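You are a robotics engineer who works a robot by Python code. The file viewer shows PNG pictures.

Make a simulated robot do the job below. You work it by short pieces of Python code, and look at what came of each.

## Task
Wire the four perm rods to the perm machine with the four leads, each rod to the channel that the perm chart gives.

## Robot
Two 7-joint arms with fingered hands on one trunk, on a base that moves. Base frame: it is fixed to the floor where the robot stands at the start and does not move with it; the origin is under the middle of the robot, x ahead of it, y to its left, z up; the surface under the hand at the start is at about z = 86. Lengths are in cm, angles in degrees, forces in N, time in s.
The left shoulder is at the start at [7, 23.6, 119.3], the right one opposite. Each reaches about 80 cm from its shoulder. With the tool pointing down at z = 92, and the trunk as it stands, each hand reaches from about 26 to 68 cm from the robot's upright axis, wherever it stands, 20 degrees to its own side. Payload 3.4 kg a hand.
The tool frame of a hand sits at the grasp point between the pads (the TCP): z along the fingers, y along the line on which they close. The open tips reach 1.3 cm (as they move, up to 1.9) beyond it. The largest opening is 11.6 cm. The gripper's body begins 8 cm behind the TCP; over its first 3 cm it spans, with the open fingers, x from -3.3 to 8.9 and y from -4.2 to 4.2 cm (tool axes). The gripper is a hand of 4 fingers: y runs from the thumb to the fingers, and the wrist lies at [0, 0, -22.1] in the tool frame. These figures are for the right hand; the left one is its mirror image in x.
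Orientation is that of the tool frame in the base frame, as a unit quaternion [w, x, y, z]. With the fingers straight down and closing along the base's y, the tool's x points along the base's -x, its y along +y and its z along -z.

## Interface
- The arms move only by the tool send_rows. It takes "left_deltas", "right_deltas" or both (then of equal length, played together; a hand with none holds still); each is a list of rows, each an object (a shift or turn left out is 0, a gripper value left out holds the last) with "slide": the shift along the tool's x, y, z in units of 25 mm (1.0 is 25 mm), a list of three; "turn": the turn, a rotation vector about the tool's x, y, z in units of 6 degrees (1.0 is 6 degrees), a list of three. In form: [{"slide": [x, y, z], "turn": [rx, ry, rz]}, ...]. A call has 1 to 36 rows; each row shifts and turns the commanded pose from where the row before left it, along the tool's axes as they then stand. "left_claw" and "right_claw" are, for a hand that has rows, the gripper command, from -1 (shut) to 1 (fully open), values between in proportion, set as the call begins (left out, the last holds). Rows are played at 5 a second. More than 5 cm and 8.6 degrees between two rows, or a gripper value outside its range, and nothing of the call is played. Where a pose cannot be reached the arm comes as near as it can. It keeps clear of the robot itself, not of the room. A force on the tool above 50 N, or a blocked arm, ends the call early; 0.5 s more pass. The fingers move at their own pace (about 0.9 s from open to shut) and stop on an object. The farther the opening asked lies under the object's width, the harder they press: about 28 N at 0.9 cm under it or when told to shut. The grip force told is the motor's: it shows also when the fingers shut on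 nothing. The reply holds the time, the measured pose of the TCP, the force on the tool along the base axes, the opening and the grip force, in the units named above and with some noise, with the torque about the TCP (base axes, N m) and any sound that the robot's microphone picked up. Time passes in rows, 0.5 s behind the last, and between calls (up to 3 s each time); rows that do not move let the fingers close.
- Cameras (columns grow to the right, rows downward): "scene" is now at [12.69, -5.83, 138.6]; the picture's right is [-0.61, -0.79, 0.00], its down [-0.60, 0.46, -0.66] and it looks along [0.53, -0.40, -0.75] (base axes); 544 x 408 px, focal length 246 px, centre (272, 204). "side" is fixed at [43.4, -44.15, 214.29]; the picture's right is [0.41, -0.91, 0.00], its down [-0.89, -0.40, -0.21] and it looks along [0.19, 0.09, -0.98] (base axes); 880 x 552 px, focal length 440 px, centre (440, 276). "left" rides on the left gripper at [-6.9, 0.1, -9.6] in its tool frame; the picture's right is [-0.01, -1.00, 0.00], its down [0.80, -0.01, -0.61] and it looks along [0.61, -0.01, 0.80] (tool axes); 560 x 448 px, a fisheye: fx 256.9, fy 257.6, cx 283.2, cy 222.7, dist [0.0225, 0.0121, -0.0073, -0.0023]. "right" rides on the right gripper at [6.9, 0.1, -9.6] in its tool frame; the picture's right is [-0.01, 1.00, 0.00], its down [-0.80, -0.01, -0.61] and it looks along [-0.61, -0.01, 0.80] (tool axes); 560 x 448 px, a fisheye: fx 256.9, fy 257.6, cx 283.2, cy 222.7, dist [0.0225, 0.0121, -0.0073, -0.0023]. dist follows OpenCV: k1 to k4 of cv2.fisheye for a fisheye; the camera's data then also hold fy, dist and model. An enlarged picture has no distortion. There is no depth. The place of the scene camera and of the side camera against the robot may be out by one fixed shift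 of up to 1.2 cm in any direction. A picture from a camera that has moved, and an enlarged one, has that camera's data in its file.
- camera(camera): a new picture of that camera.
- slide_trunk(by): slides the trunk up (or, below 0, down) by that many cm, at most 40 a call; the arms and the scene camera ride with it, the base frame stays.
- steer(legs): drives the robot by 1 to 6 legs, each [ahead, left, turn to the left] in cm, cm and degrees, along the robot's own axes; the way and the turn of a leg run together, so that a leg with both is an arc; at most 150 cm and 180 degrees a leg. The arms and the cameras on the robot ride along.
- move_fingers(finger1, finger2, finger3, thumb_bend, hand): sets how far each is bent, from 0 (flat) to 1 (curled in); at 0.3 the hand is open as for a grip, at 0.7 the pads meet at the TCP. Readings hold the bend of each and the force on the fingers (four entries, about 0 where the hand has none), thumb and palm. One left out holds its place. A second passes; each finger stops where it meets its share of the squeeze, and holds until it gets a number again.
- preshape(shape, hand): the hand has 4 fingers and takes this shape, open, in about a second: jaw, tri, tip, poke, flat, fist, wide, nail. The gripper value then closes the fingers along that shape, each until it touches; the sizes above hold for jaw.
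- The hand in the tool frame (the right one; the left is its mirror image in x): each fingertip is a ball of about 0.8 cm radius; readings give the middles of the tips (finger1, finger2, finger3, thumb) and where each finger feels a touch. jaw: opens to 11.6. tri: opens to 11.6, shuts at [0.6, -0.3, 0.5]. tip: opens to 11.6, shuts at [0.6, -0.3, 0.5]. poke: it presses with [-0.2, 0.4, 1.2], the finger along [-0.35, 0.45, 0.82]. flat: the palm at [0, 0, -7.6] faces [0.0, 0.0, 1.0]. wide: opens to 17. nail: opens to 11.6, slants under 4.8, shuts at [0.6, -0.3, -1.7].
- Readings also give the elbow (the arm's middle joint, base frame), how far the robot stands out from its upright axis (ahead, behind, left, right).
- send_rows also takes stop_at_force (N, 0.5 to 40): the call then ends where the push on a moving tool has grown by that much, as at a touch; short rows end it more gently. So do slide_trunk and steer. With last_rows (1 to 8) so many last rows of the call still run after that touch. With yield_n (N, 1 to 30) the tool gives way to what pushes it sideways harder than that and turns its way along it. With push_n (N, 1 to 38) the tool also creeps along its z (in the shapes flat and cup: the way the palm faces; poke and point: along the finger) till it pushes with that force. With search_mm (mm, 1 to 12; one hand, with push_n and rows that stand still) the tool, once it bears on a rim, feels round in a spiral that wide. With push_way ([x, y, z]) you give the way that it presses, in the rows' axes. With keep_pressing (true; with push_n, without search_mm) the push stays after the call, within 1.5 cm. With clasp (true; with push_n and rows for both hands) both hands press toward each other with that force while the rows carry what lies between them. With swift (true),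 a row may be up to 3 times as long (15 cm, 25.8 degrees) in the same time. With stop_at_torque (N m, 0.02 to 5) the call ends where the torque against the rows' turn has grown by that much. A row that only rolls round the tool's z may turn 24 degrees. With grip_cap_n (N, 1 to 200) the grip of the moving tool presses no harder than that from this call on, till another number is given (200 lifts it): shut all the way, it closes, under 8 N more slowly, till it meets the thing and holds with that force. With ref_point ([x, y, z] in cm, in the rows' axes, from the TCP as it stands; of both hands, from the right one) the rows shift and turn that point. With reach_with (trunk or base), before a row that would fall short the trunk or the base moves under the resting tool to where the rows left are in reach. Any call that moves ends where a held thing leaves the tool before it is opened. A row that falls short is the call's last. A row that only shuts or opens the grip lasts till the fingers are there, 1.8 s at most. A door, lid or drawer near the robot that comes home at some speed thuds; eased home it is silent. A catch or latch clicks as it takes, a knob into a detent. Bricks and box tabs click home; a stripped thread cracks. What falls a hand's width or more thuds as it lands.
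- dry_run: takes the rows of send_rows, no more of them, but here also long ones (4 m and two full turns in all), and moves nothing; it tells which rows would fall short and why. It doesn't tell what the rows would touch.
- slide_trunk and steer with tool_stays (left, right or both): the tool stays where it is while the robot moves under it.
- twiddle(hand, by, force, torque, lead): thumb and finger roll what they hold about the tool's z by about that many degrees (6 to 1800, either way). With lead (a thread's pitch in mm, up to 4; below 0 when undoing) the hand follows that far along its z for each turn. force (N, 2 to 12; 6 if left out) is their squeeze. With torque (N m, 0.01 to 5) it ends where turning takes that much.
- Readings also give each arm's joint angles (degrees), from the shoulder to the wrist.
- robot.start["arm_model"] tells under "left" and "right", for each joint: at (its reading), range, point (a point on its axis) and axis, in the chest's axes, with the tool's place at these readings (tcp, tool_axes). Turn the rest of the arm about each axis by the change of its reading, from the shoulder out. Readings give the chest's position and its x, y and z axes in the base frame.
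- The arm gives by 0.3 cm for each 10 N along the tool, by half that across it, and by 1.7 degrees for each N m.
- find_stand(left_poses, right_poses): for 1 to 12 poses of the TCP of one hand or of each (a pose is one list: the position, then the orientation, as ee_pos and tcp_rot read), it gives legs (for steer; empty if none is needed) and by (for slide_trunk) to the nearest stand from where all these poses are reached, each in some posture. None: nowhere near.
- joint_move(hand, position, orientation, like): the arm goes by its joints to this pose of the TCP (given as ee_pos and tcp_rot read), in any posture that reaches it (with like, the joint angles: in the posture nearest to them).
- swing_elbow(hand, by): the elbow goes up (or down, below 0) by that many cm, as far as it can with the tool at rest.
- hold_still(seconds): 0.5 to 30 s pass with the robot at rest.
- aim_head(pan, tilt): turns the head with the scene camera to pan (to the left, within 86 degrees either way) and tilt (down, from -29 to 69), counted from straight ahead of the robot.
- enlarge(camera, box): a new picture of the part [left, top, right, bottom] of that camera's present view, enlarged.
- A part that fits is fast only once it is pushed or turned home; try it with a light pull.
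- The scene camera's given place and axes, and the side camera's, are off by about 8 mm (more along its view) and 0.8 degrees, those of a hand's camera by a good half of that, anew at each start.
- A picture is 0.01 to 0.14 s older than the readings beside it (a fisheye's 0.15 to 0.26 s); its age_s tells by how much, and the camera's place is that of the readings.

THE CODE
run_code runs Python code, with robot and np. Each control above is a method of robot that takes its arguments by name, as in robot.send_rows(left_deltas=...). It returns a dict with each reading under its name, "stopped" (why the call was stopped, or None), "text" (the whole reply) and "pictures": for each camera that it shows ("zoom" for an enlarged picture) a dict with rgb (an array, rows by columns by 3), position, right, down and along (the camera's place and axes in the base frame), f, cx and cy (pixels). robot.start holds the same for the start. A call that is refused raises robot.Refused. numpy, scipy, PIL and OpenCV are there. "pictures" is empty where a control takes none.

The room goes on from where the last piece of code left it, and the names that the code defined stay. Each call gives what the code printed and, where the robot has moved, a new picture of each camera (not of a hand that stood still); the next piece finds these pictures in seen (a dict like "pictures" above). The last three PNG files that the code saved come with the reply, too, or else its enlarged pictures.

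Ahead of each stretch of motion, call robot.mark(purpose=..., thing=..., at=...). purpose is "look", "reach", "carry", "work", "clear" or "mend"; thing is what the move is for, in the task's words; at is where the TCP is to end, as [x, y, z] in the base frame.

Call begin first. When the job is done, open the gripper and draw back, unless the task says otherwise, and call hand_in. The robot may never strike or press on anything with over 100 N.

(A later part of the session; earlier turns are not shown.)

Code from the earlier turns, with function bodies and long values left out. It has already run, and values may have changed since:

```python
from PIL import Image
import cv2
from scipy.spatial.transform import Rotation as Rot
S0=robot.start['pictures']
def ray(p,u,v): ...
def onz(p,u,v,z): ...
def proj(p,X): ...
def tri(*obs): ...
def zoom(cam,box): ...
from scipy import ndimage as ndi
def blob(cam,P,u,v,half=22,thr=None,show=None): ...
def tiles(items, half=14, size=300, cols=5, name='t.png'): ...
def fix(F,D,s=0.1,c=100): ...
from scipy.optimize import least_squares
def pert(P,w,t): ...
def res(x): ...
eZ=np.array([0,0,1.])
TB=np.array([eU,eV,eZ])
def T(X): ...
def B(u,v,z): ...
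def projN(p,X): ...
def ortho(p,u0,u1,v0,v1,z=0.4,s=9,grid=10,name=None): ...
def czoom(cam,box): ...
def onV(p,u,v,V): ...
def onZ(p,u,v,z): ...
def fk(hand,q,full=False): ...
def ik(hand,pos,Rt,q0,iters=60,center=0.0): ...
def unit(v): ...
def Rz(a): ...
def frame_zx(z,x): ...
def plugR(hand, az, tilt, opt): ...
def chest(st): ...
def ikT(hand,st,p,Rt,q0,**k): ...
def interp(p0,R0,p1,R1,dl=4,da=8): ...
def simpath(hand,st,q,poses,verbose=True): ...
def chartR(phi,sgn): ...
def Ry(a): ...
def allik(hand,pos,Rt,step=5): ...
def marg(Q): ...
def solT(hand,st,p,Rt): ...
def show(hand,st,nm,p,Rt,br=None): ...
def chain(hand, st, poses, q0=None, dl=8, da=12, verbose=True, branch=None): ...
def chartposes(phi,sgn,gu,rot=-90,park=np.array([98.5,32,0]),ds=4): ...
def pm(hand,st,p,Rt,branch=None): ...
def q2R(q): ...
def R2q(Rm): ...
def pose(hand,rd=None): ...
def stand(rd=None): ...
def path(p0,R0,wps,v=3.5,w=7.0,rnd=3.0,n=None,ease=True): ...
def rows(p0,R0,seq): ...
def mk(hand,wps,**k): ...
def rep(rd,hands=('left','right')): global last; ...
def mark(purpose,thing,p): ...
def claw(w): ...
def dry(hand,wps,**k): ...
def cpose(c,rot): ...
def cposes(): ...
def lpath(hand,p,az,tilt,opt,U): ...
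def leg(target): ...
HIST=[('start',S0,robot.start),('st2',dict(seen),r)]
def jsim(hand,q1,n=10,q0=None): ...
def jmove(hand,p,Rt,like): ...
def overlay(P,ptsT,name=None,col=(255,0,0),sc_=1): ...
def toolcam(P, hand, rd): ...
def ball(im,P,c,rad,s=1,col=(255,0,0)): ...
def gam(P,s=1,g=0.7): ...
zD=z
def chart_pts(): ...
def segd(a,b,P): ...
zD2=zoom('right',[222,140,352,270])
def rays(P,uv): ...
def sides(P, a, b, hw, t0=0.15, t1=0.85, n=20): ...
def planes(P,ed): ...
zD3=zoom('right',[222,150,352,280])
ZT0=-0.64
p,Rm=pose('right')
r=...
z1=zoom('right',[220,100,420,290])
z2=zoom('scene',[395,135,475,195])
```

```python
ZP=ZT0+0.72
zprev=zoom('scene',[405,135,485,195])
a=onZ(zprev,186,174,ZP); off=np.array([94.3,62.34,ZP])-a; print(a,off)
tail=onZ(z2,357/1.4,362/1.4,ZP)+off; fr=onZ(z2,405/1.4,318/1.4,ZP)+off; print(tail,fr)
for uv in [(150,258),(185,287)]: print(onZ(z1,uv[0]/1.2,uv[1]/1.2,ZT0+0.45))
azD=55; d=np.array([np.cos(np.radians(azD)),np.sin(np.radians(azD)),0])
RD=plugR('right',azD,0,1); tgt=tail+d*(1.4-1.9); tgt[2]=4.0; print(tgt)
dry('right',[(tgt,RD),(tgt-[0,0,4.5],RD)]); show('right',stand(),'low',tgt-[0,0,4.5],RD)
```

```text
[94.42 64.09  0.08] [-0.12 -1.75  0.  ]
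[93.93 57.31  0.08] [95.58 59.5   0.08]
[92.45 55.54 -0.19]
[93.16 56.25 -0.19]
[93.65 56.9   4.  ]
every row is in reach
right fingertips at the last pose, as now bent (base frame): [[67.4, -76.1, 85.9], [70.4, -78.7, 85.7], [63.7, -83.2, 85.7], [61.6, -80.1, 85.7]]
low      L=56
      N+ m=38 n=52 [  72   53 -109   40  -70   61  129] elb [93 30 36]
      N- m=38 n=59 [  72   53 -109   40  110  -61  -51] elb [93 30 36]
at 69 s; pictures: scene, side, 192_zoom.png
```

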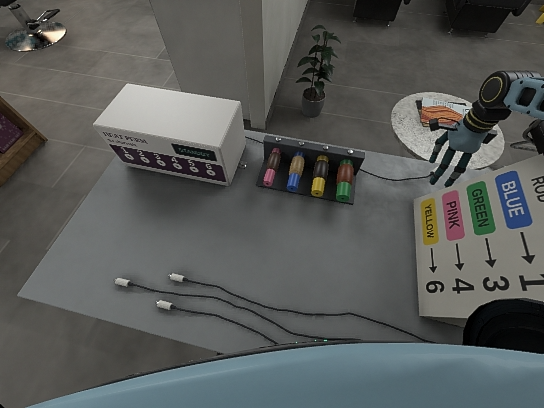

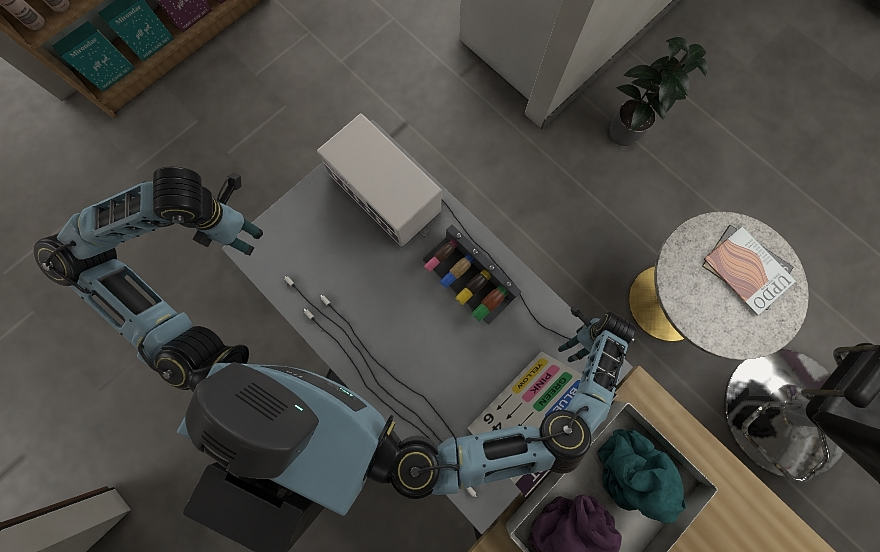

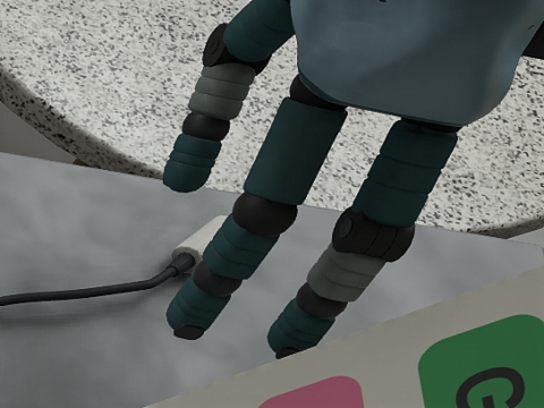

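```python
mark('mend','fourth lead',tgt-[0,0,4.3])
r=rep(robot.send_rows(right_deltas=mk('right',[(tgt,RD)]),right_claw=claw(2.6)),hands=('right',))
print(r['right_shape'],r['right_fingertips'],r['right_bend'])
z1=zoom('right',[207,140,367,300]); Image.fromarray(gam(z1,1.6,0.7)).save('o1.png')
z2=zoom('scene',[405,135,485,195]); Image.fromarray(gam(z2,1.4,0.7)).save('o2.png')
```

```text
t 71.7 stopped: None
  right p [93.75 56.81  4.08] z [-0. -0. -1.] x [-0.57 -0.82  0.  ] F [0.06 0.13 0.5 ] w 2.6 g 0.2 
     q [  83   62 -114   54  106  -64  -44] elb [96. 29. 39.] ff [0.1, 0.1, 0.0, 0.0, 0.0, 0.0]
  > right joints allow a turn about the tool's z of: [220.0, -120.0]
nail [[1.93, 2.08, -1.71], [-1.88, 2.14, -1.7], [-1.88, -2.09, -1.77], [1.89, -2.11, -1.7]] [0.65, 0.65, 0.65, 0.48]
at 72 s; pictures: scene, right, side, o1.png, o2.png
```

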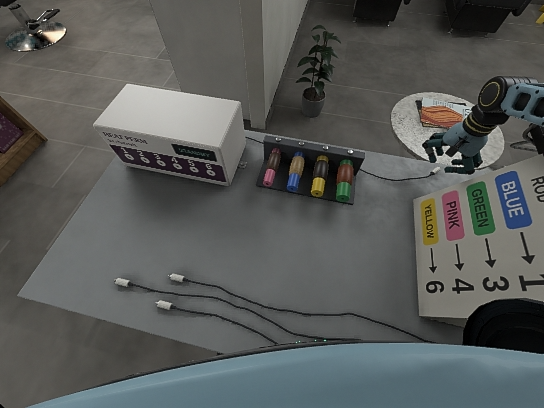

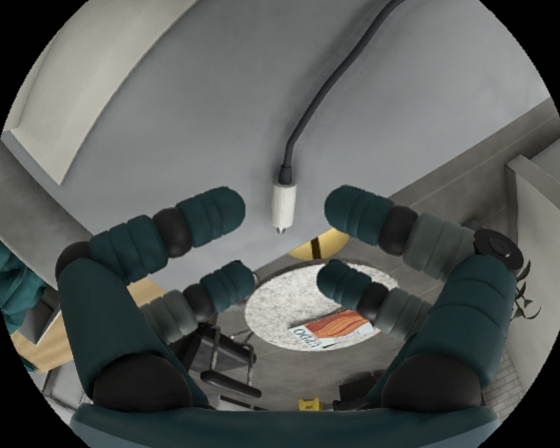

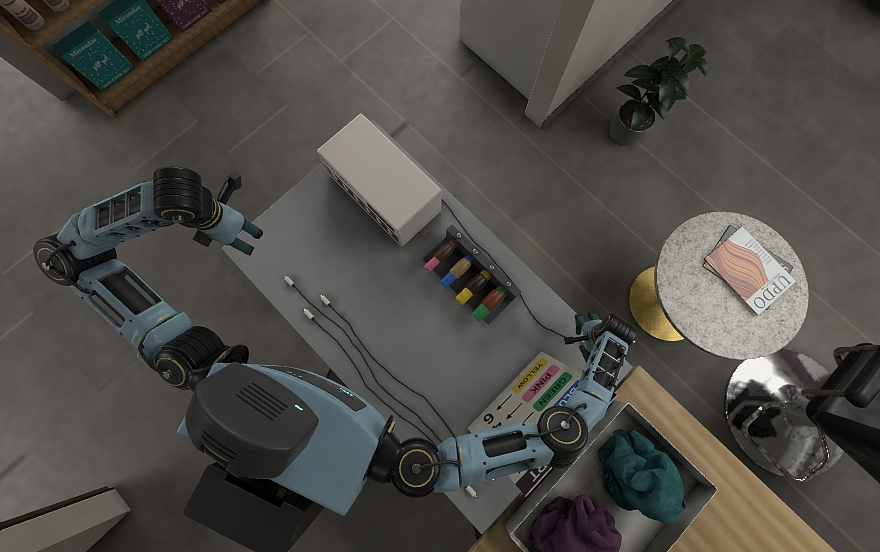

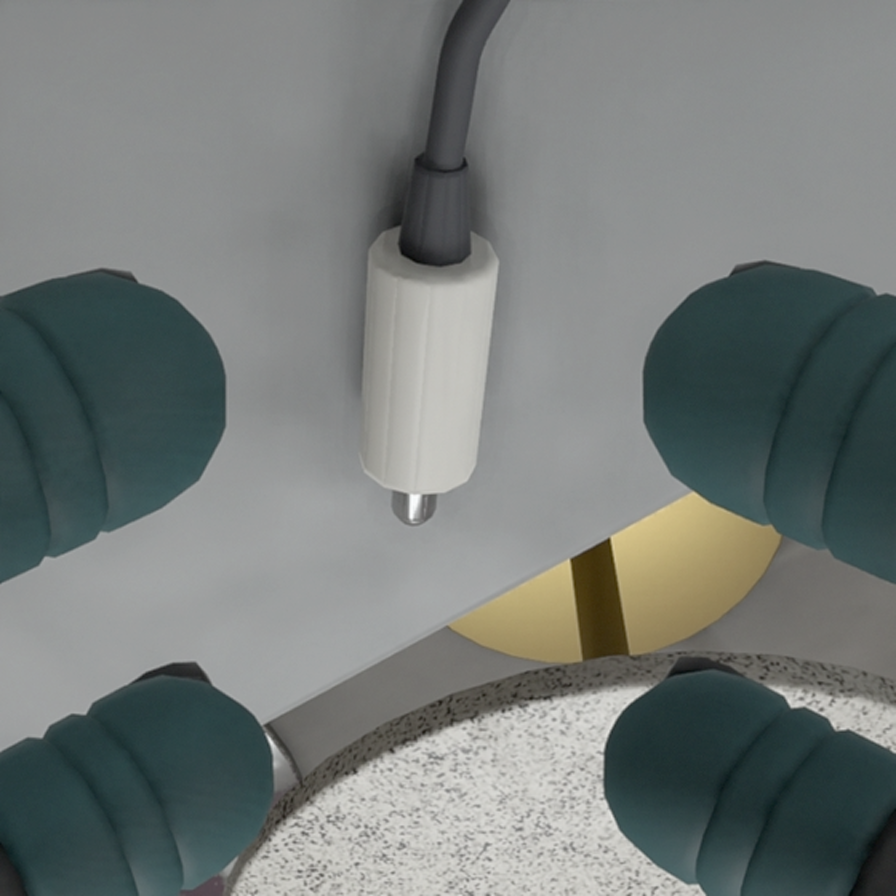

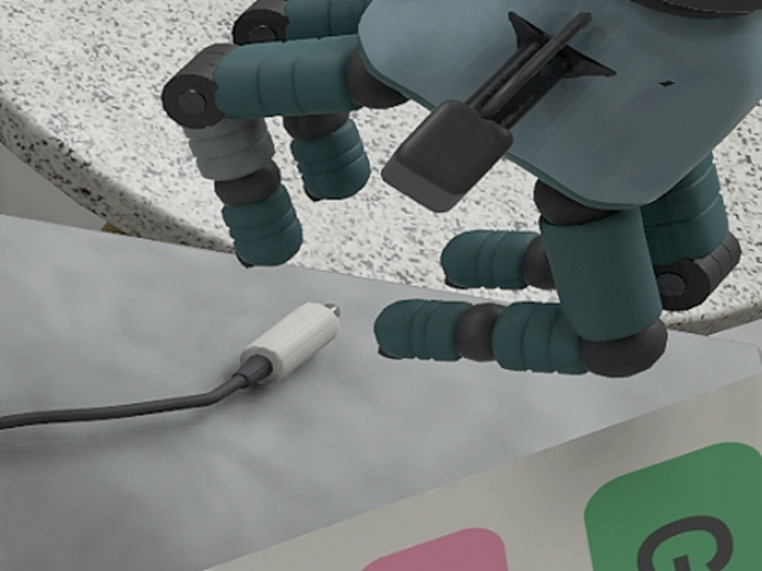

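```python
from scipy.spatial import ConvexHull
HE={'right':(np.zeros(3),np.zeros(3)),'left':(np.zeros(3),np.zeros(3))}
NOM={}
for h in('right','left'):
    tc=[toolcam(S[h],h,rd) for nm,S,rd in HIST if h in S]
    M=np.mean([np.array([t['right'],t['down'],t['along']]).T for t in tc],0); U_,_,Vt=np.linalg.svd(M)
    NOM[h]=(np.array([6.9 if h=='right' else -6.9,0.1,-9.6]),U_@Vt)
def hcam(P,hand):
    # picture -> (corrected camera in table frame, tool pose in table frame)
    pc,Rc=NOM[hand]; Rw=np.array([P['right'],P['down'],P['along']]).T; U_,_,Vt=np.linalg.svd(Rw); Rw=U_@Vt
    Rt=TB@Rw@Rc.T; pt=T(P['position'])-Rt@pc
    w,t=HE[hand]; R2=Rt@Rot.from_rotvec(w).as_matrix()@Rc; Q=dict(P)
    Q['position']=pt+Rt@(pc+t); Q['right'],Q['down'],Q['along']=R2.T
    return Q,pt,Rt
PR,PL=0.72,2.8
def dirv(az,el=0): a,e=np.radians([az,el]); return np.array([np.cos(a)*np.cos(e),np.sin(a)*np.cos(e),np.sin(e)])
def plugpts(c,az,el,R_=None,L_=None):
    R_=R_ or PR; L_=L_ or PL; d=dirv(az,el); a=unit(np.cross(d,eZ)); b=np.cross(a,d); t=np.linspace(0,2*np.pi,48,endpoint=False)
    ring=np.outer(np.cos(t),a)+np.outer(np.sin(t),b); bv=0.1
    return np.vstack([c+d*s+ring*rr for s,rr in((-L_/2,R_-bv),(-L_/2+bv,R_),(L_/2-bv,R_),(L_/2,R_-bv))])
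def hullpts(Q,c,az,el,R_=None,L_=None):
    X=plugpts(c,az,el,R_,L_); uv=projN(Q,X); hv=ConvexHull(uv).vertices; I=[];J=[];S=[];Nn=[]
    for i,j in zip(hv,np.roll(hv,-1)):
        e=uv[j]-uv[i]; l=np.linalg.norm(e); k=max(1,int(l/5))
        for s in (np.arange(k)+.5)/k: I.append(i);J.append(j);S.append(s);Nn.append(np.array([e[1],-e[0]])/l)
    I,J,S=np.array(I),np.array(J),np.array(S)[:,None]
    return I,J,S,np.array(Nn),uv[I]*(1-S)+uv[J]*S
def fitplug(Q,c,az,el=0,free=(0,1,3),prior=None,name=None,rng=(25,12,6,4),R_=None,L_=None):
    im=ndi.gaussian_filter(Q['rgb'].astype(float),(1,1,0)); g=im[...,0]; x=np.r_[c,az,el,R_ or PR,L_ or PL].astype(float); x0=x.copy(); free=list(free)
    for k in rng:
        I,J,S,Nn,uv=hullpts(Q,x[:3],*x[3:]); o=np.arange(-k,k+.01,0.25)
        q=uv[:,None]+o[None,:,None]*Nn[:,None]; pr=ndi.map_coordinates(g,[q[...,1],q[...,0]],order=1,mode='nearest')
        gr=-np.gradient(pr,axis=1); i=gr.argmax(1); e=q[np.arange(len(q)),i]; st_=gr.max(1)
        out=e+Nn*5; col=np.stack([ndi.map_coordinates(im[...,ch],[out[:,1],out[:,0]],order=1,mode='nearest') for ch in range(3)],1)
        teal=(col[:,1]>1.18*col[:,0]+2)
        ok=(~teal)&(st_>0.5)&(i>1)&(i<len(o)-2)
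        def f(y):
            xx=x.copy(); xx[free]=y; u=projN(Q,plugpts(xx[:3],*xx[3:])); m=u[I]*(1-S)+u[J]*S
            rr=((m-e)*Nn).sum(1)[ok]
            if prior: rr=np.r_[rr,[2*(xx[j]-x0[j])/s for j,s in prior.items()]]
            return rr
        so=least_squares(f,x[free],loss='cauchy',f_scale=max(1,k/6)); x[free]=so.x
    if name:
        v=gam(Q,1.5); _,_,_,_,uv=hullpts(Q,x[:3],*x[3:])
        for p_ in uv: cv2.circle(v,tuple(np.round((p_+.5)*1.5-.5).astype(int).tolist()),1,(255,0,0),-1)
        for p_ in e[ok]: cv2.circle(v,tuple(np.round((p_+.5)*1.5-.5).astype(int).tolist()),1,(0,255,0),-1)
        tip=x[:3]+dirv(x[3],x[4])*(x[6]/2+0.9); cv2.drawMarker(v,tuple(np.round((projN(Q,tip)+.5)*1.5-.5).astype(int).tolist()),(0,0,255),cv2.MARKER_CROSS,12,1)
        Image.fromarray(v).save(name)
    return x,float(np.median(np.abs(so.fun))),int(ok.sum())
# side offset of the right camera from the fingertips' middle plane
Q,pt,Rt=hcam(z1,'right'); print(pt,pose('right')[0])
for X,um in(((1.9,0,-1.7),435/1.6),((-1.9,0,-1.7),438.5/1.6)): print(projN(Q,pt+Rt@np.array(X)),um)
Q2,pt2,Rt2=hcam(zD2,'right')
for X,um in(((1.9,0,.5),484/1.8),((-1.9,0,.5),489.5/1.8)): print(projN(Q2,pt2+Rt2@np.array(X)),um)
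c0=tail+d*1.4; print(fitplug(Q,c0,51,free=(0,1,3,5,6),rng=(40,20,10,5,4),name='o1.png'))
print(fitplug(Q2,np.array([96.5,55.6,ZP]),-2,free=(0,1,3,5,6),rng=(40,20,10,5,4)))
Q3,pt3,Rt3=hcam(zD3,'right'); print(fitplug(Q3,np.array([96.5,55.6,ZP]),-2,free=(0,1,3,5,6),rng=(40,20,10,5,4),name='o2.png'),pt3)
```

```text
[93.76 56.87  4.  ] [93.75 56.81  4.08]
[260.13 216.  ] 271.875
[263.78 449.79] 274.0625
[257.01 154.46] 268.88888888888886
[260.8  426.53] 271.94444444444446
(array([94.99, 58.61,  0.08, 50.69,  0.  ,  0.74,  2.51]), 0.24970243633339734, 81)
(array([96.5 , 55.57,  0.08, -2.07,  0.  ,  0.71,  2.93]), 0.2569403850037523, 97)
(array([96.88, 55.56,  0.08, -2.16,  0.  ,  0.75,  3.1 ]), 0.2587041183733072, 105) [94.42 55.74  0.62]
at 72 s; pictures: o1.png, o2.png
```

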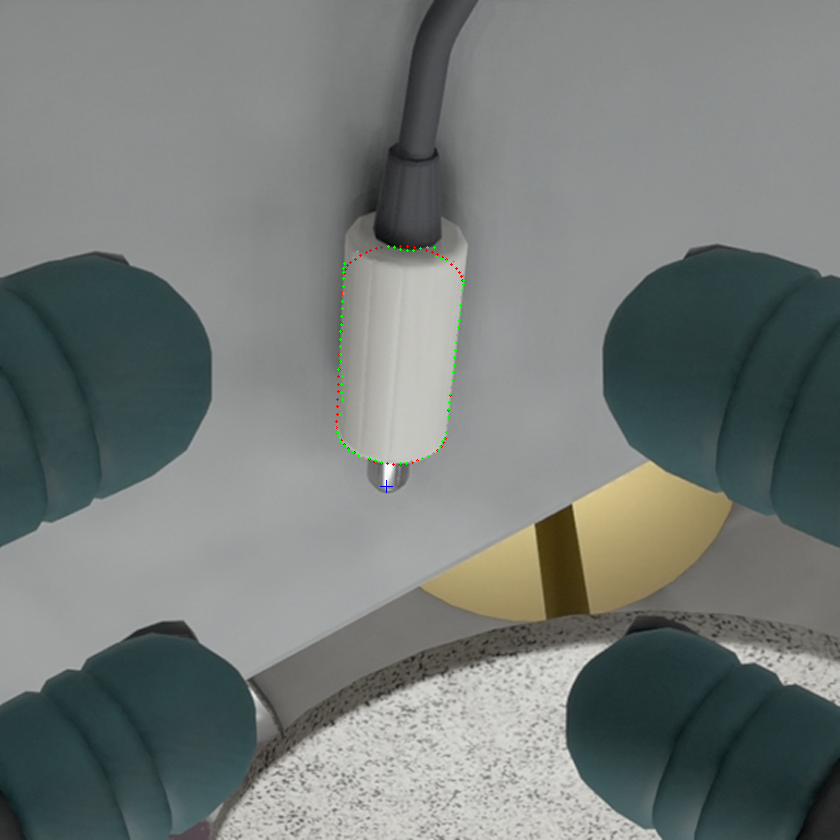

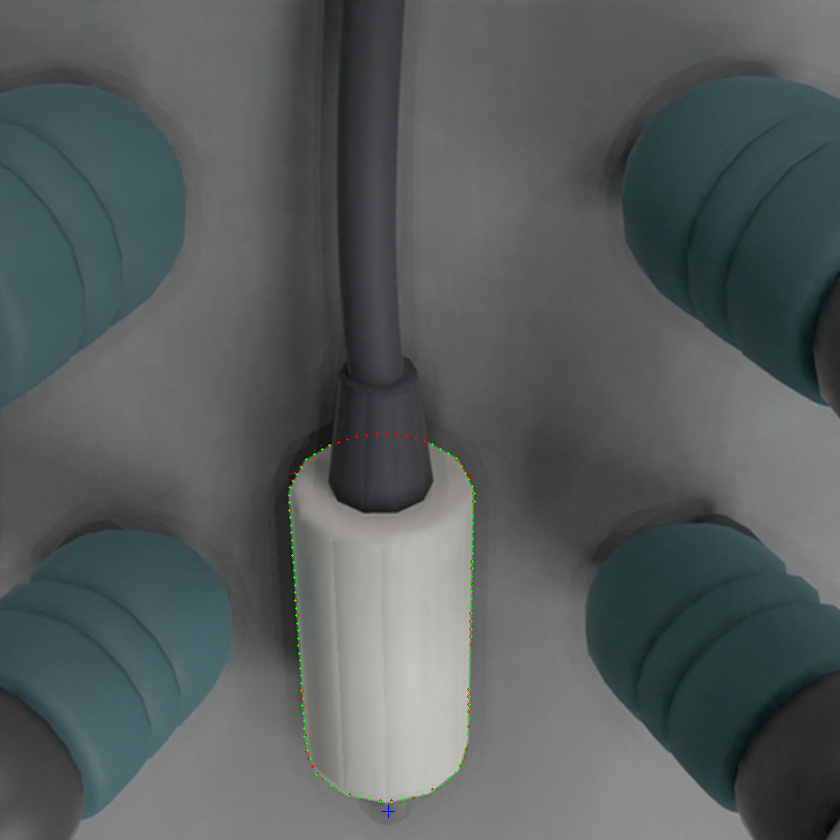

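```python
def nomcam(P,hand,w=np.zeros(3),t=np.zeros(3)):
    pc,Rc=NOM[hand]; Q=dict(P); Q['position']=pc+t; Q['right'],Q['down'],Q['along']=(Rot.from_rotvec(w).as_matrix()@Rc).T; return Q
def arc(Q,c,rad,angs):
    d=unit(c-Q['position']); a=unit(Q['right']-d*(d@Q['right'])); b=np.cross(d,a); D=np.linalg.norm(c-Q['position']); r2=rad*D/np.sqrt(D*D-rad*rad)
    return projN(Q,c+r2*(np.outer(np.cos(angs),a)+np.outer(np.sin(angs),b)))
def tipfit(hand,data,name=None):
    x=np.r_[np.zeros(6),0.77]; ims=[]
    for it in range(3):
        E=[]
        for P,tips,lo,hi in data:
            Q=nomcam(P,hand,x[:3],x[3:6]); im=ndi.gaussian_filter(P['rgb'].astype(float),(.6,.6,0)); tl=(im[...,1]-im[...,0])/(im[...,1]+im[...,0]+20)
            k=(0.25 if it==0 else 0.12)*P['f']/11
            for c in tips:
                c=np.array(c); sg=np.sign((c-Q['position'])@Q['right'])
                an=np.radians(np.linspace(lo,hi,9)); an=an if sg<0 else np.pi-an
                uv=arc(Q,c,x[6],an); cen=projN(Q,c); Nn=(uv-cen)/np.linalg.norm(uv-cen,axis=1,keepdims=True)
                o=np.linspace(-k,k,81); q=uv[:,None]+o[None,:,None]*Nn[:,None]
                pr=ndi.map_coordinates(im[...,0],[q[...,1],q[...,0]],order=1,mode='nearest'); i=np.gradient(pr,axis=1).argmax(1)
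                E.append((P,c,an,q[np.arange(9),i],Nn))
        def f(x):
            rr=[((arc(nomcam(P,hand,x[:3],x[3:6]),c,x[6],an)-e)*Nn).sum(1)/P['f']*11/0.04 for P,c,an,e,Nn in E]
            return np.r_[np.concatenate(rr)*0.5,x[:3]/np.radians(0.3),x[3:6]/0.25]
        so=least_squares(f,x,loss='soft_l1'); x=so.x
    print(hand,'rot',np.degrees(x[:3]),'t',x[3:6],'rad',x[6],'rms',np.sqrt(np.mean(so.fun[:-6]**2))*0.08)
    return x
def tips(y,z): return [(a,b,z) for a in(1.9,-1.9) for b in(y,-y)]
Hd=dict((n,(S,rd)) for n,S,rd in HIST)
xr=tipfit('right',[(zD2,tips(2.23,.48),-70,25),(zD3,tips(2.23,.48),-70,25),(zD,tips(2.62,.42),-70,25),(z1,tips(2.1,-1.72),-55,45),(Hd['st2'][0]['right'],tips(6.6,.5),-110,-10),(Hd['preChart'][0]['right'],tips(6.6,.5),-110,-10),(Hd['preChart2'][0]['right'],tips(3.29,.47),-70,25)])
xl=tipfit('left',[(S0['left'],tips(6.6,.5),-110,-10),(Hd['aboveD'][0]['left'],tips(2.42,.42),-70,25),(Hd['st2'][0]['left'],tips(2.42,.42),-70,25)])
HE['right']=(xr[:3],xr[3:6]); HE['left']=(xl[:3],xl[3:6])
for P_ in (zD2,zD3):
    Q,pt,Rt=hcam(P_,'right'); print(fitplug(Q,np.array([96.6,55.6,ZP]),-2,free=(0,1,3,5,6),rng=(25,12,6,4))[0],pt)
PR,PL=0.73,3.0
Q,pt,Rt=hcam(z1,'right'); xp,e,n=fitplug(Q,np.array([94.8,58.35,ZP]),51,rng=(15,8,5,4),name='o1.png'); print(xp,e,n,pt)
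```

```text
right rot [ 0.02 -0.13  0.09] t [-0.09 -0.11  0.72] rad 0.7842441976054865 rms 0.037561645738556595
left rot [-0.11  0.17 -0.39] t [-0.16  0.03 -0.45] rad 0.7979832384417395 rms 0.035421218285318606
[96.4  55.43  0.08 -2.1   0.    0.68  2.38] [94.36 55.13  5.2 ]
[96.35 55.47  0.08 -2.24  0.    0.7   2.9 ] [94.42 55.74  0.62]
[94.74 58.14  0.08 53.92  0.    0.73  3.  ] 1.0035170362508288 59 [93.76 56.87  4.  ]
at 72 s; pictures: o1.png
```

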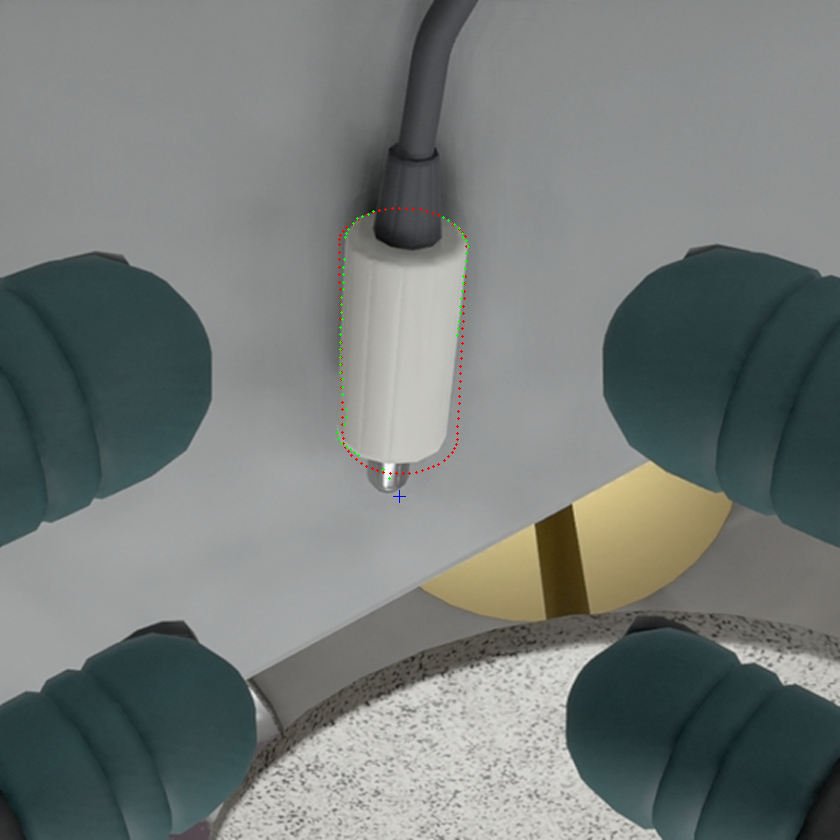

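```python
PR,PL=0.70,2.85; ZP=ZT0+0.70
def onZT(Q,u,v,z):
    d=rays(Q,[u,v])[0]; return Q['position']+d*(z-Q['position'][2])/d[2]
def findplug(Q,rear,front,name=None,free=(0,1,3)):
    a=onZT(Q,*rear,ZP); b=onZT(Q,*front,ZP); az=np.degrees(np.arctan2(*(b-a)[1::-1]))
    return fitplug(Q,a+dirv(az)*PL/2,az,rng=(10,6,4,4),name=name,free=free)
print(findplug(Q,(434/1.6,258/1.6),(417/1.6,460/1.6),free=(0,1,3,5,6)))
xp,e,n=findplug(Q,(434/1.6,258/1.6),(417/1.6,460/1.6),name='o1.png'); print(xp,e,n,pt,np.degrees(np.arctan2(-Rt[1,0],-Rt[0,0])))
```

```text
(array([94.73, 58.07,  0.06, 50.65,  0.  ,  0.7 ,  2.91]), 0.24913960362872922, 88)
[94.74 58.08  0.06 50.68  0.    0.7   2.85] 0.2825970042439133 87 [93.76 56.87  4.  ] 55.17789725752821
at 72 s; pictures: o1.png
```

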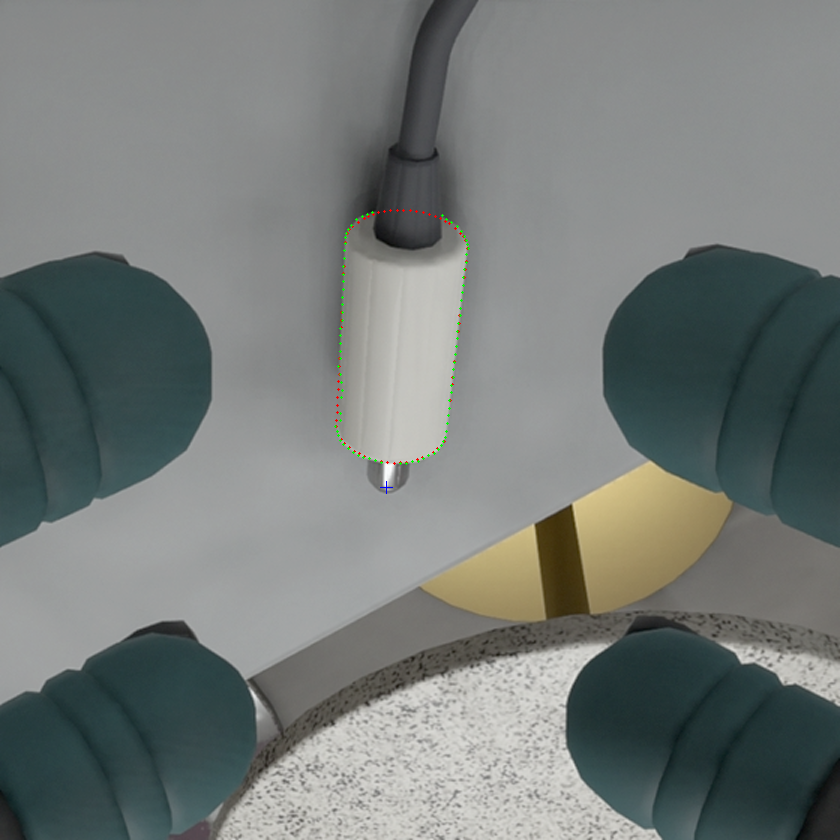

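```python
RD=plugR('right',xp[3],0,1); tgt=xp[:3]-dirv(xp[3])*2.0
wp=[(np.r_[tgt[:2],1.2],RD),(np.r_[tgt[:2],-0.9],RD)]
r=rep(robot.send_rows(right_deltas=mk('right',wp,v=1.1,rnd=0.5)),hands=('right',))
z1=zoom('right',[207,190,367,350]); Q,pt,Rt=hcam(z1,'right'); x2,e,n=fitplug(Q,xp[:3],xp[3],rng=(20,10,6,4),name='o1.png'); print(x2,e,n,'in tool',Rt.T@(x2[:3]-pt),pt)
```

```text
t 73.6 stopped: None
  right p [93.27 56.58 -1.02] z [ 0.  0. -1.] x [-0.63 -0.77 -0.01] F [ 0.07 -0.72  0.1 ] w 2.6 g 0.0 
     q [  76   56 -116   46  112  -58  -43] elb [94. 30. 36.] ff [0.0, 0.0, 0.1, 0.0, 0.1, 0.0]
  > right joints allow a turn about the tool's z of: [220.0, -130.0]
[94.54 58.05  0.06 49.11  0.    0.7   2.85] 0.6959644626718126 71 in tool [-1.84 -0.07 -1.1 ] [93.33 56.67 -1.04]
at 74 s; pictures: scene, right, side, o1.png
```

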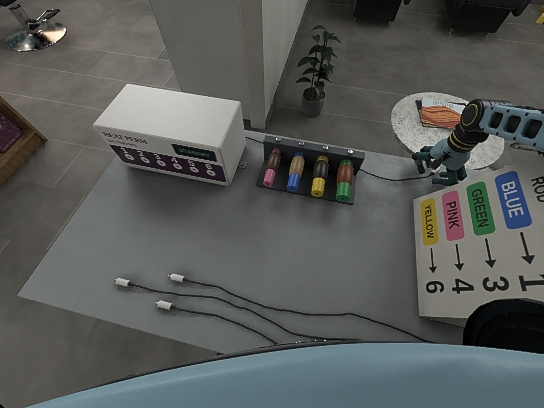

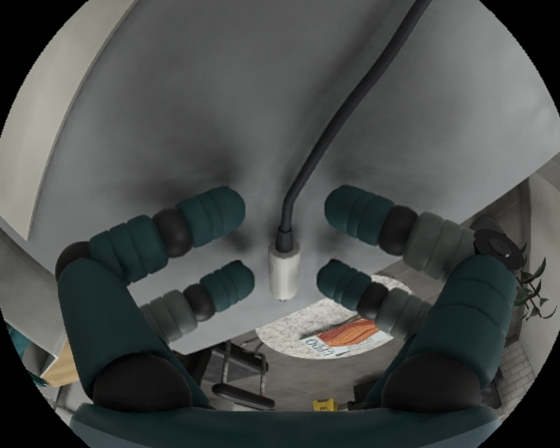

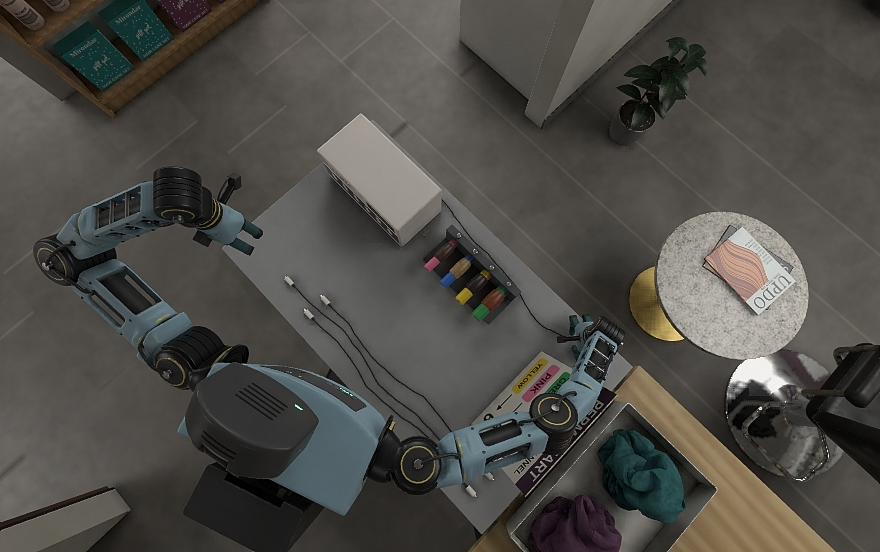

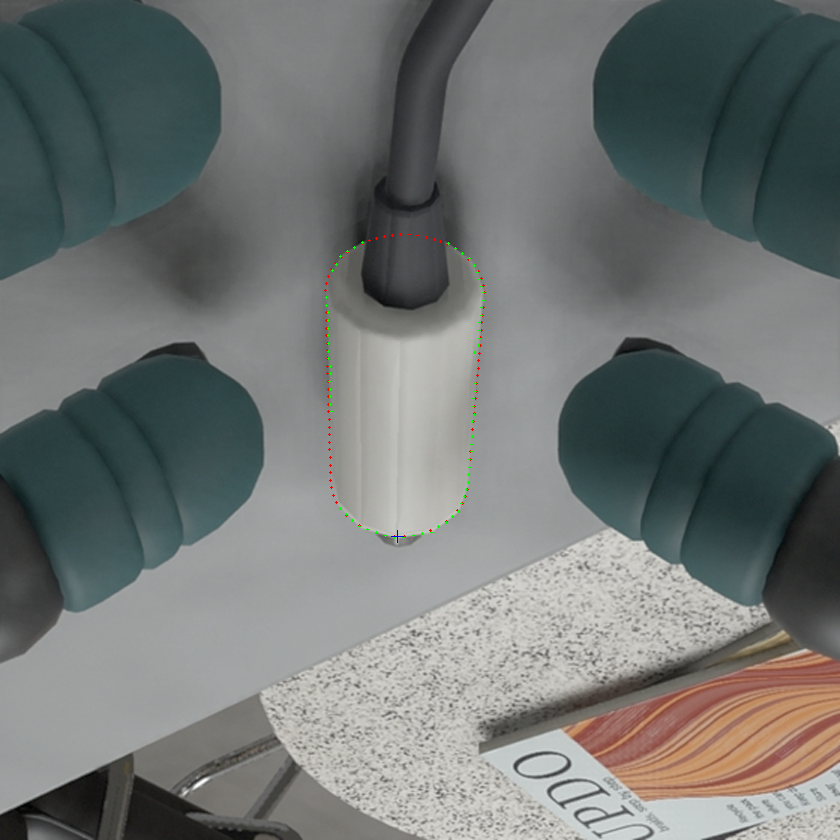

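```python
r=rep(robot.send_rows(right_deltas=[{}]*4,push_n=3),hands=('right',))
r=rep(robot.send_rows(right_deltas=[{}]*8,right_claw=-1,grip_cap_n=5,push_n=3),hands=('right',))
print(r['right_fingertips'])
z1=zoom('right',[207,190,367,350]); Image.fromarray(gam(z1,1.4,0.7)).save('o1.png')
z2=zoom('scene',[405,145,485,205]); Image.fromarray(gam(z2,1.4,0.7)).save('o2.png')
```

```text
t 74.8 stopped: None
  right p [93.38 56.47 -1.38] z [ 0.  0. -1.] x [-0.63 -0.77 -0.01] F [-0.5  -0.09  0.8 ] w 2.6 g 0.0 
     q [  75   55 -116   46  112  -57  -44] elb [94. 30. 36.] ff [0.1, 0.0, 0.0, 0.1, 0.1, 0.1]
  > left_mean force: [0.16, -0.01, 0.18]
  > right_mean force: [0.0, 0.04, 0.1]
  > right joints allow a turn about the tool's z of: [220.0, -130.0]
t 78.5 stopped: None
  right p [93.35 56.62 -1.45] z [ 0.01  0.   -1.  ] x [-0.63 -0.77 -0.01] F [-0.3   1.06  3.2 ] w 0.03 g 4.9 
     q [  75   55 -116   45  112  -57  -44] elb [94. 30. 36.] ff [0.0, 5.8, 5.2, 0.0, 0.0, 0.0]
  > left_mean force: [0.05, -0.01, 0.19]
  > right_mean force: [0.61, 0.31, 2.83]
  > right_touch: [-, [-1.86, 0.56, -1.56], [-1.89, -0.64, -1.64], -]
  > right joints allow a turn about the tool's z of: [220.0, -130.0]
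[[1.88, 0.74, -1.72], [-1.87, 1.15, -1.76], [-1.92, -1.35, -1.75], [1.92, -0.57, -1.74]]
at 79 s; pictures: scene, right, side, o1.png, o2.png
```

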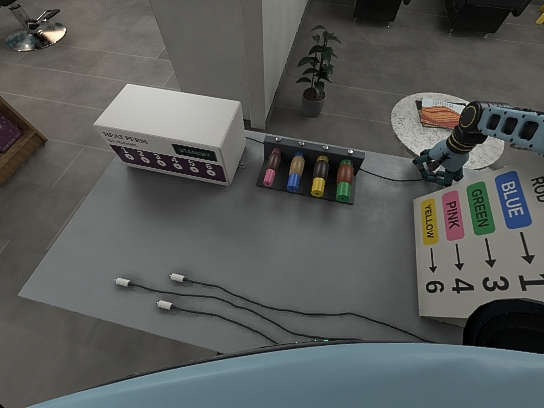

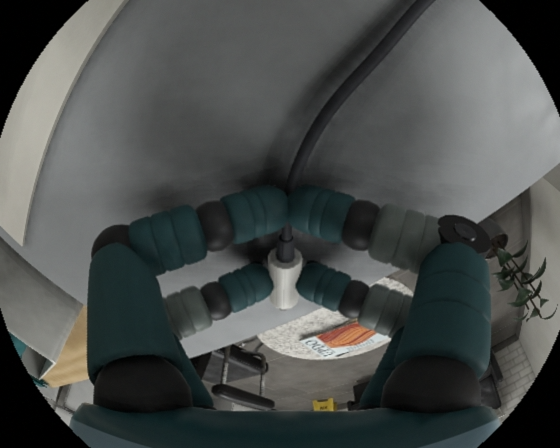

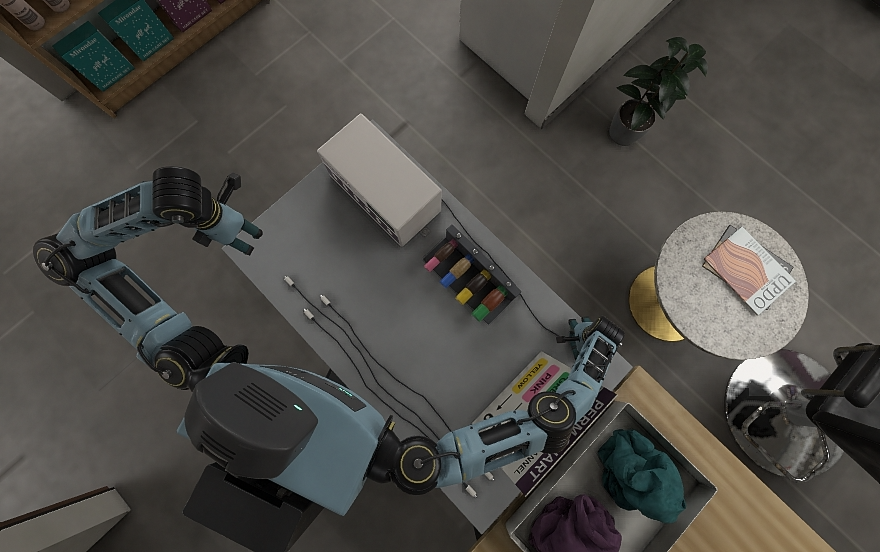

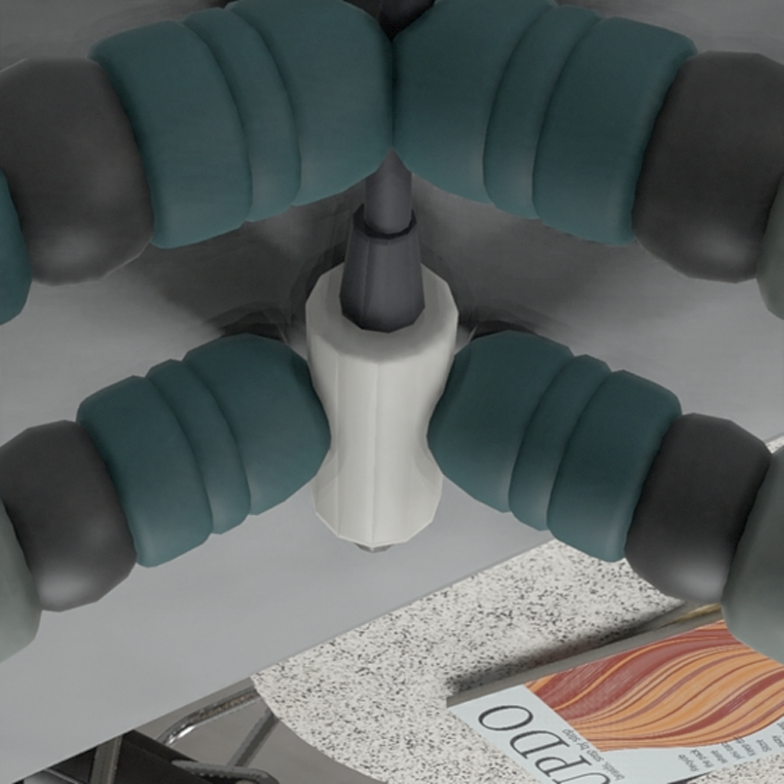

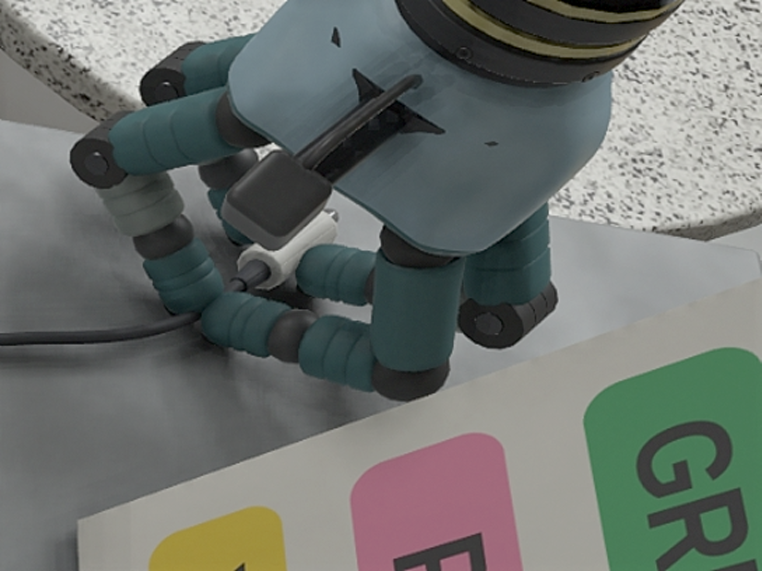

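```python
mark('carry','fourth lead',(68.2,35,4))
def inhand(hand,x0=None,name='o1.png',box=None,rng=(16,10,6,4),free=(0,1,2,3,4)):
    z=zoom(hand,box or [207,190,367,350]); w,t=HE[hand]; Qt=nomcam(z,hand,w,t)
    # work in a frame: X along the pin, Y left, Z up (hand upright)
    sg=-1 if hand=='right' else 1; M=np.array([[sg,0,0],[0,-sg,0],[0,0,-1.]]); Q=dict(Qt)
    for k in('position','right','down','along'): Q[k]=M@Qt[k]
    x0=np.array([1.9,0,1.5,0,0]) if x0 is None else x0
    x,e,n=fitplug(Q,x0[:3],x0[3],x0[4],free=free,prior={0:0.5,2:0.3,4:10},rng=rng,name=name)
    print('plug in hand (fwd,left,up, yaw,pitch)',x[:5],'res %.2f n %d'%(e,n)); return x,z,Q
x,_,_=inhand('right',name='o2.png')
r=rep(robot.send_rows(right_deltas=[{'slide':[0,0,-0.32]}]*6),hands=('right',)); print(r['right_fingertips'])
x,_,_=inhand('right',x[:5])
z2=zoom('scene',[405,135,485,195]); Image.fromarray(gam(z2,1.4,0.7)).save('o3.png')
```

```text
plug in hand (fwd,left,up, yaw,pitch) [ 1.97 -0.04  1.52 -1.88  1.72] res 0.34 n 52
t 80.3 stopped: None
  right p [93.3  56.59  3.11] z [ 0.    0.01 -1.  ] x [-0.63 -0.77 -0.01] F [-0.53  0.54  0.5 ] w 0.03 g 5.0 
     q [  83   61 -116   55  106  -62  -39] elb [96. 29. 39.] ff [0.0, 4.3, 4.2, 0.0, 0.0, 0.0]
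  > right_touch: [-, [-1.82, 0.69, -1.67], [-1.91, -0.73, -1.56], -]
  > right joints allow a turn about the tool's z of: [210.0, -130.0]
[[1.88, 0.74, -1.72], [-1.87, 1.15, -1.76], [-1.92, -1.35, -1.75], [1.92, -0.57, -1.74]]
plug in hand (fwd,left,up, yaw,pitch) [ 1.96 -0.03  1.34 -3.24 12.76] res 0.70 n 33
at 81 s; pictures: scene, right, side, o2.png, o1.png, o3.png
```

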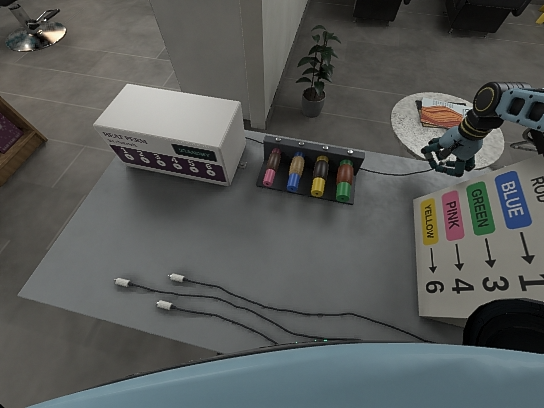

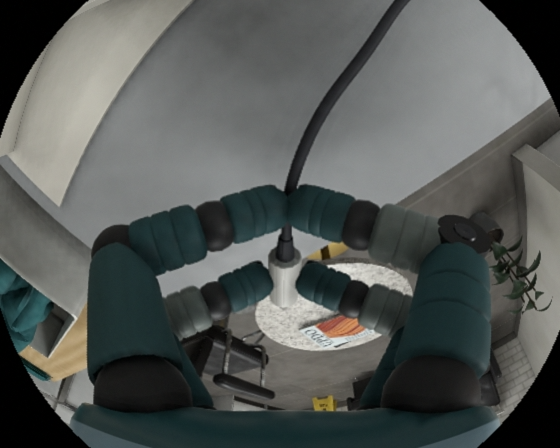

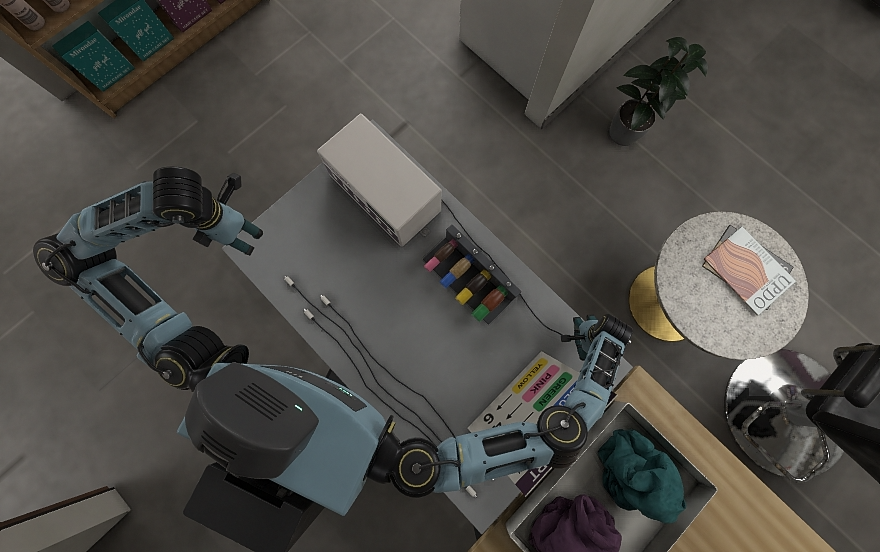

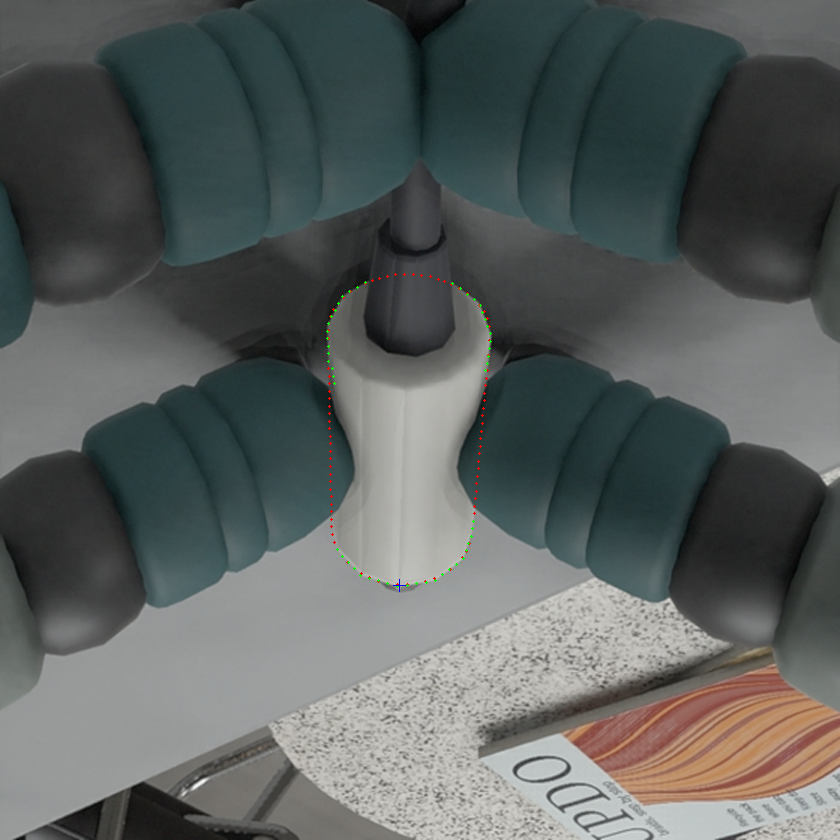

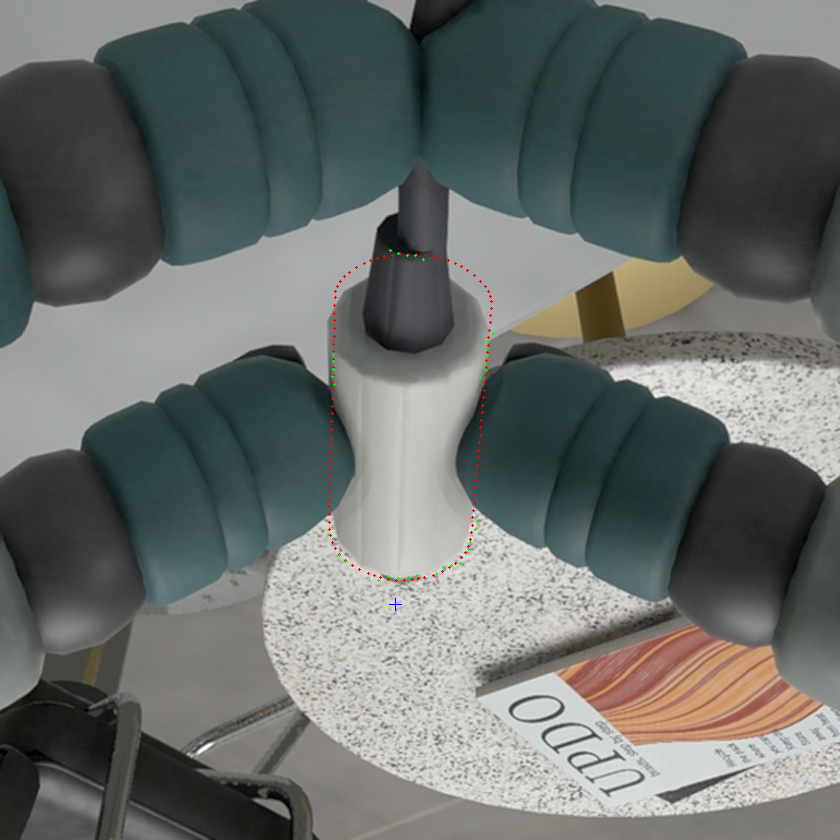

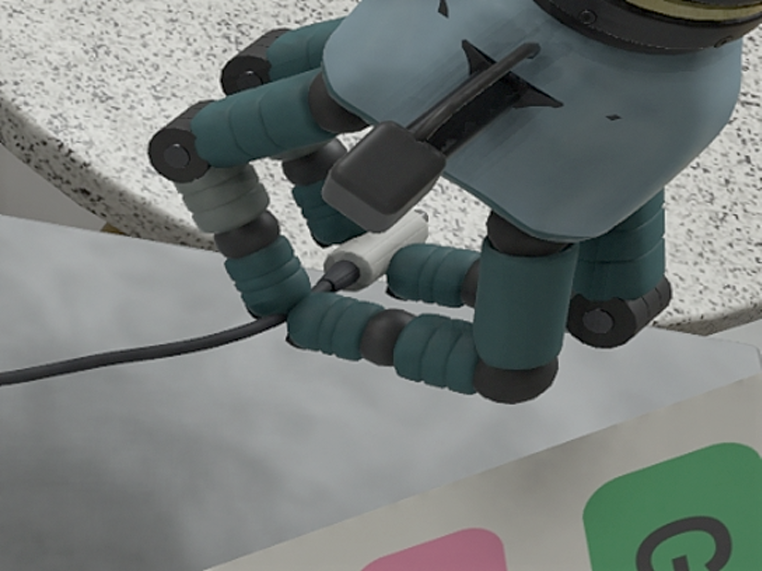

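```python
XD=np.array([1.97,-0.04,1.52,-1.9,0.5])
wp=[(np.array([93.5,57,14.]),plugR('right',56,0,1)),(np.array([94,57.5,38.]),plugR('right',70,28,1))]
wp2=[(np.array([93,57.5,55.]),plugR('right',85,55,1)),(np.array([91,57,68.]),plugR('right',90,70,1))]
dry('right',wp+wp2)
r=rep(robot.send_rows(right_deltas=mk('right',wp,v=3)),hands=('right',))
z=zoom('side',[420,180,600,360])
```

```text
every row is in reach
right fingertips at the last pose, as now bent (base frame): [[67.4, -74.1, 153.6], [68.7, -74.1, 157.2], [67.8, -76.5, 157.2], [66.9, -75.4, 153.6]]
t 84.1 stopped: None
  right p [94.16 57.5  37.95] z [ 0.16  0.43 -0.89] x [-0.31 -0.83 -0.46] F [-0.18  0.47  0.2 ] w 0.02 g 4.8 
     q [ 128   80 -106   90   75  -94  -43] elb [103.  22.  46.] ff [0.0, 4.0, 3.8, 0.1, 0.0, 0.0]
  > right_touch: [-, [-1.79, 0.57, -1.59], [-1.93, -0.72, -1.58], -]
  > right joints allow a turn about the tool's z of: [210.0, -130.0]
at 84 s; pictures: scene, right, side, 214_zoom.png
```

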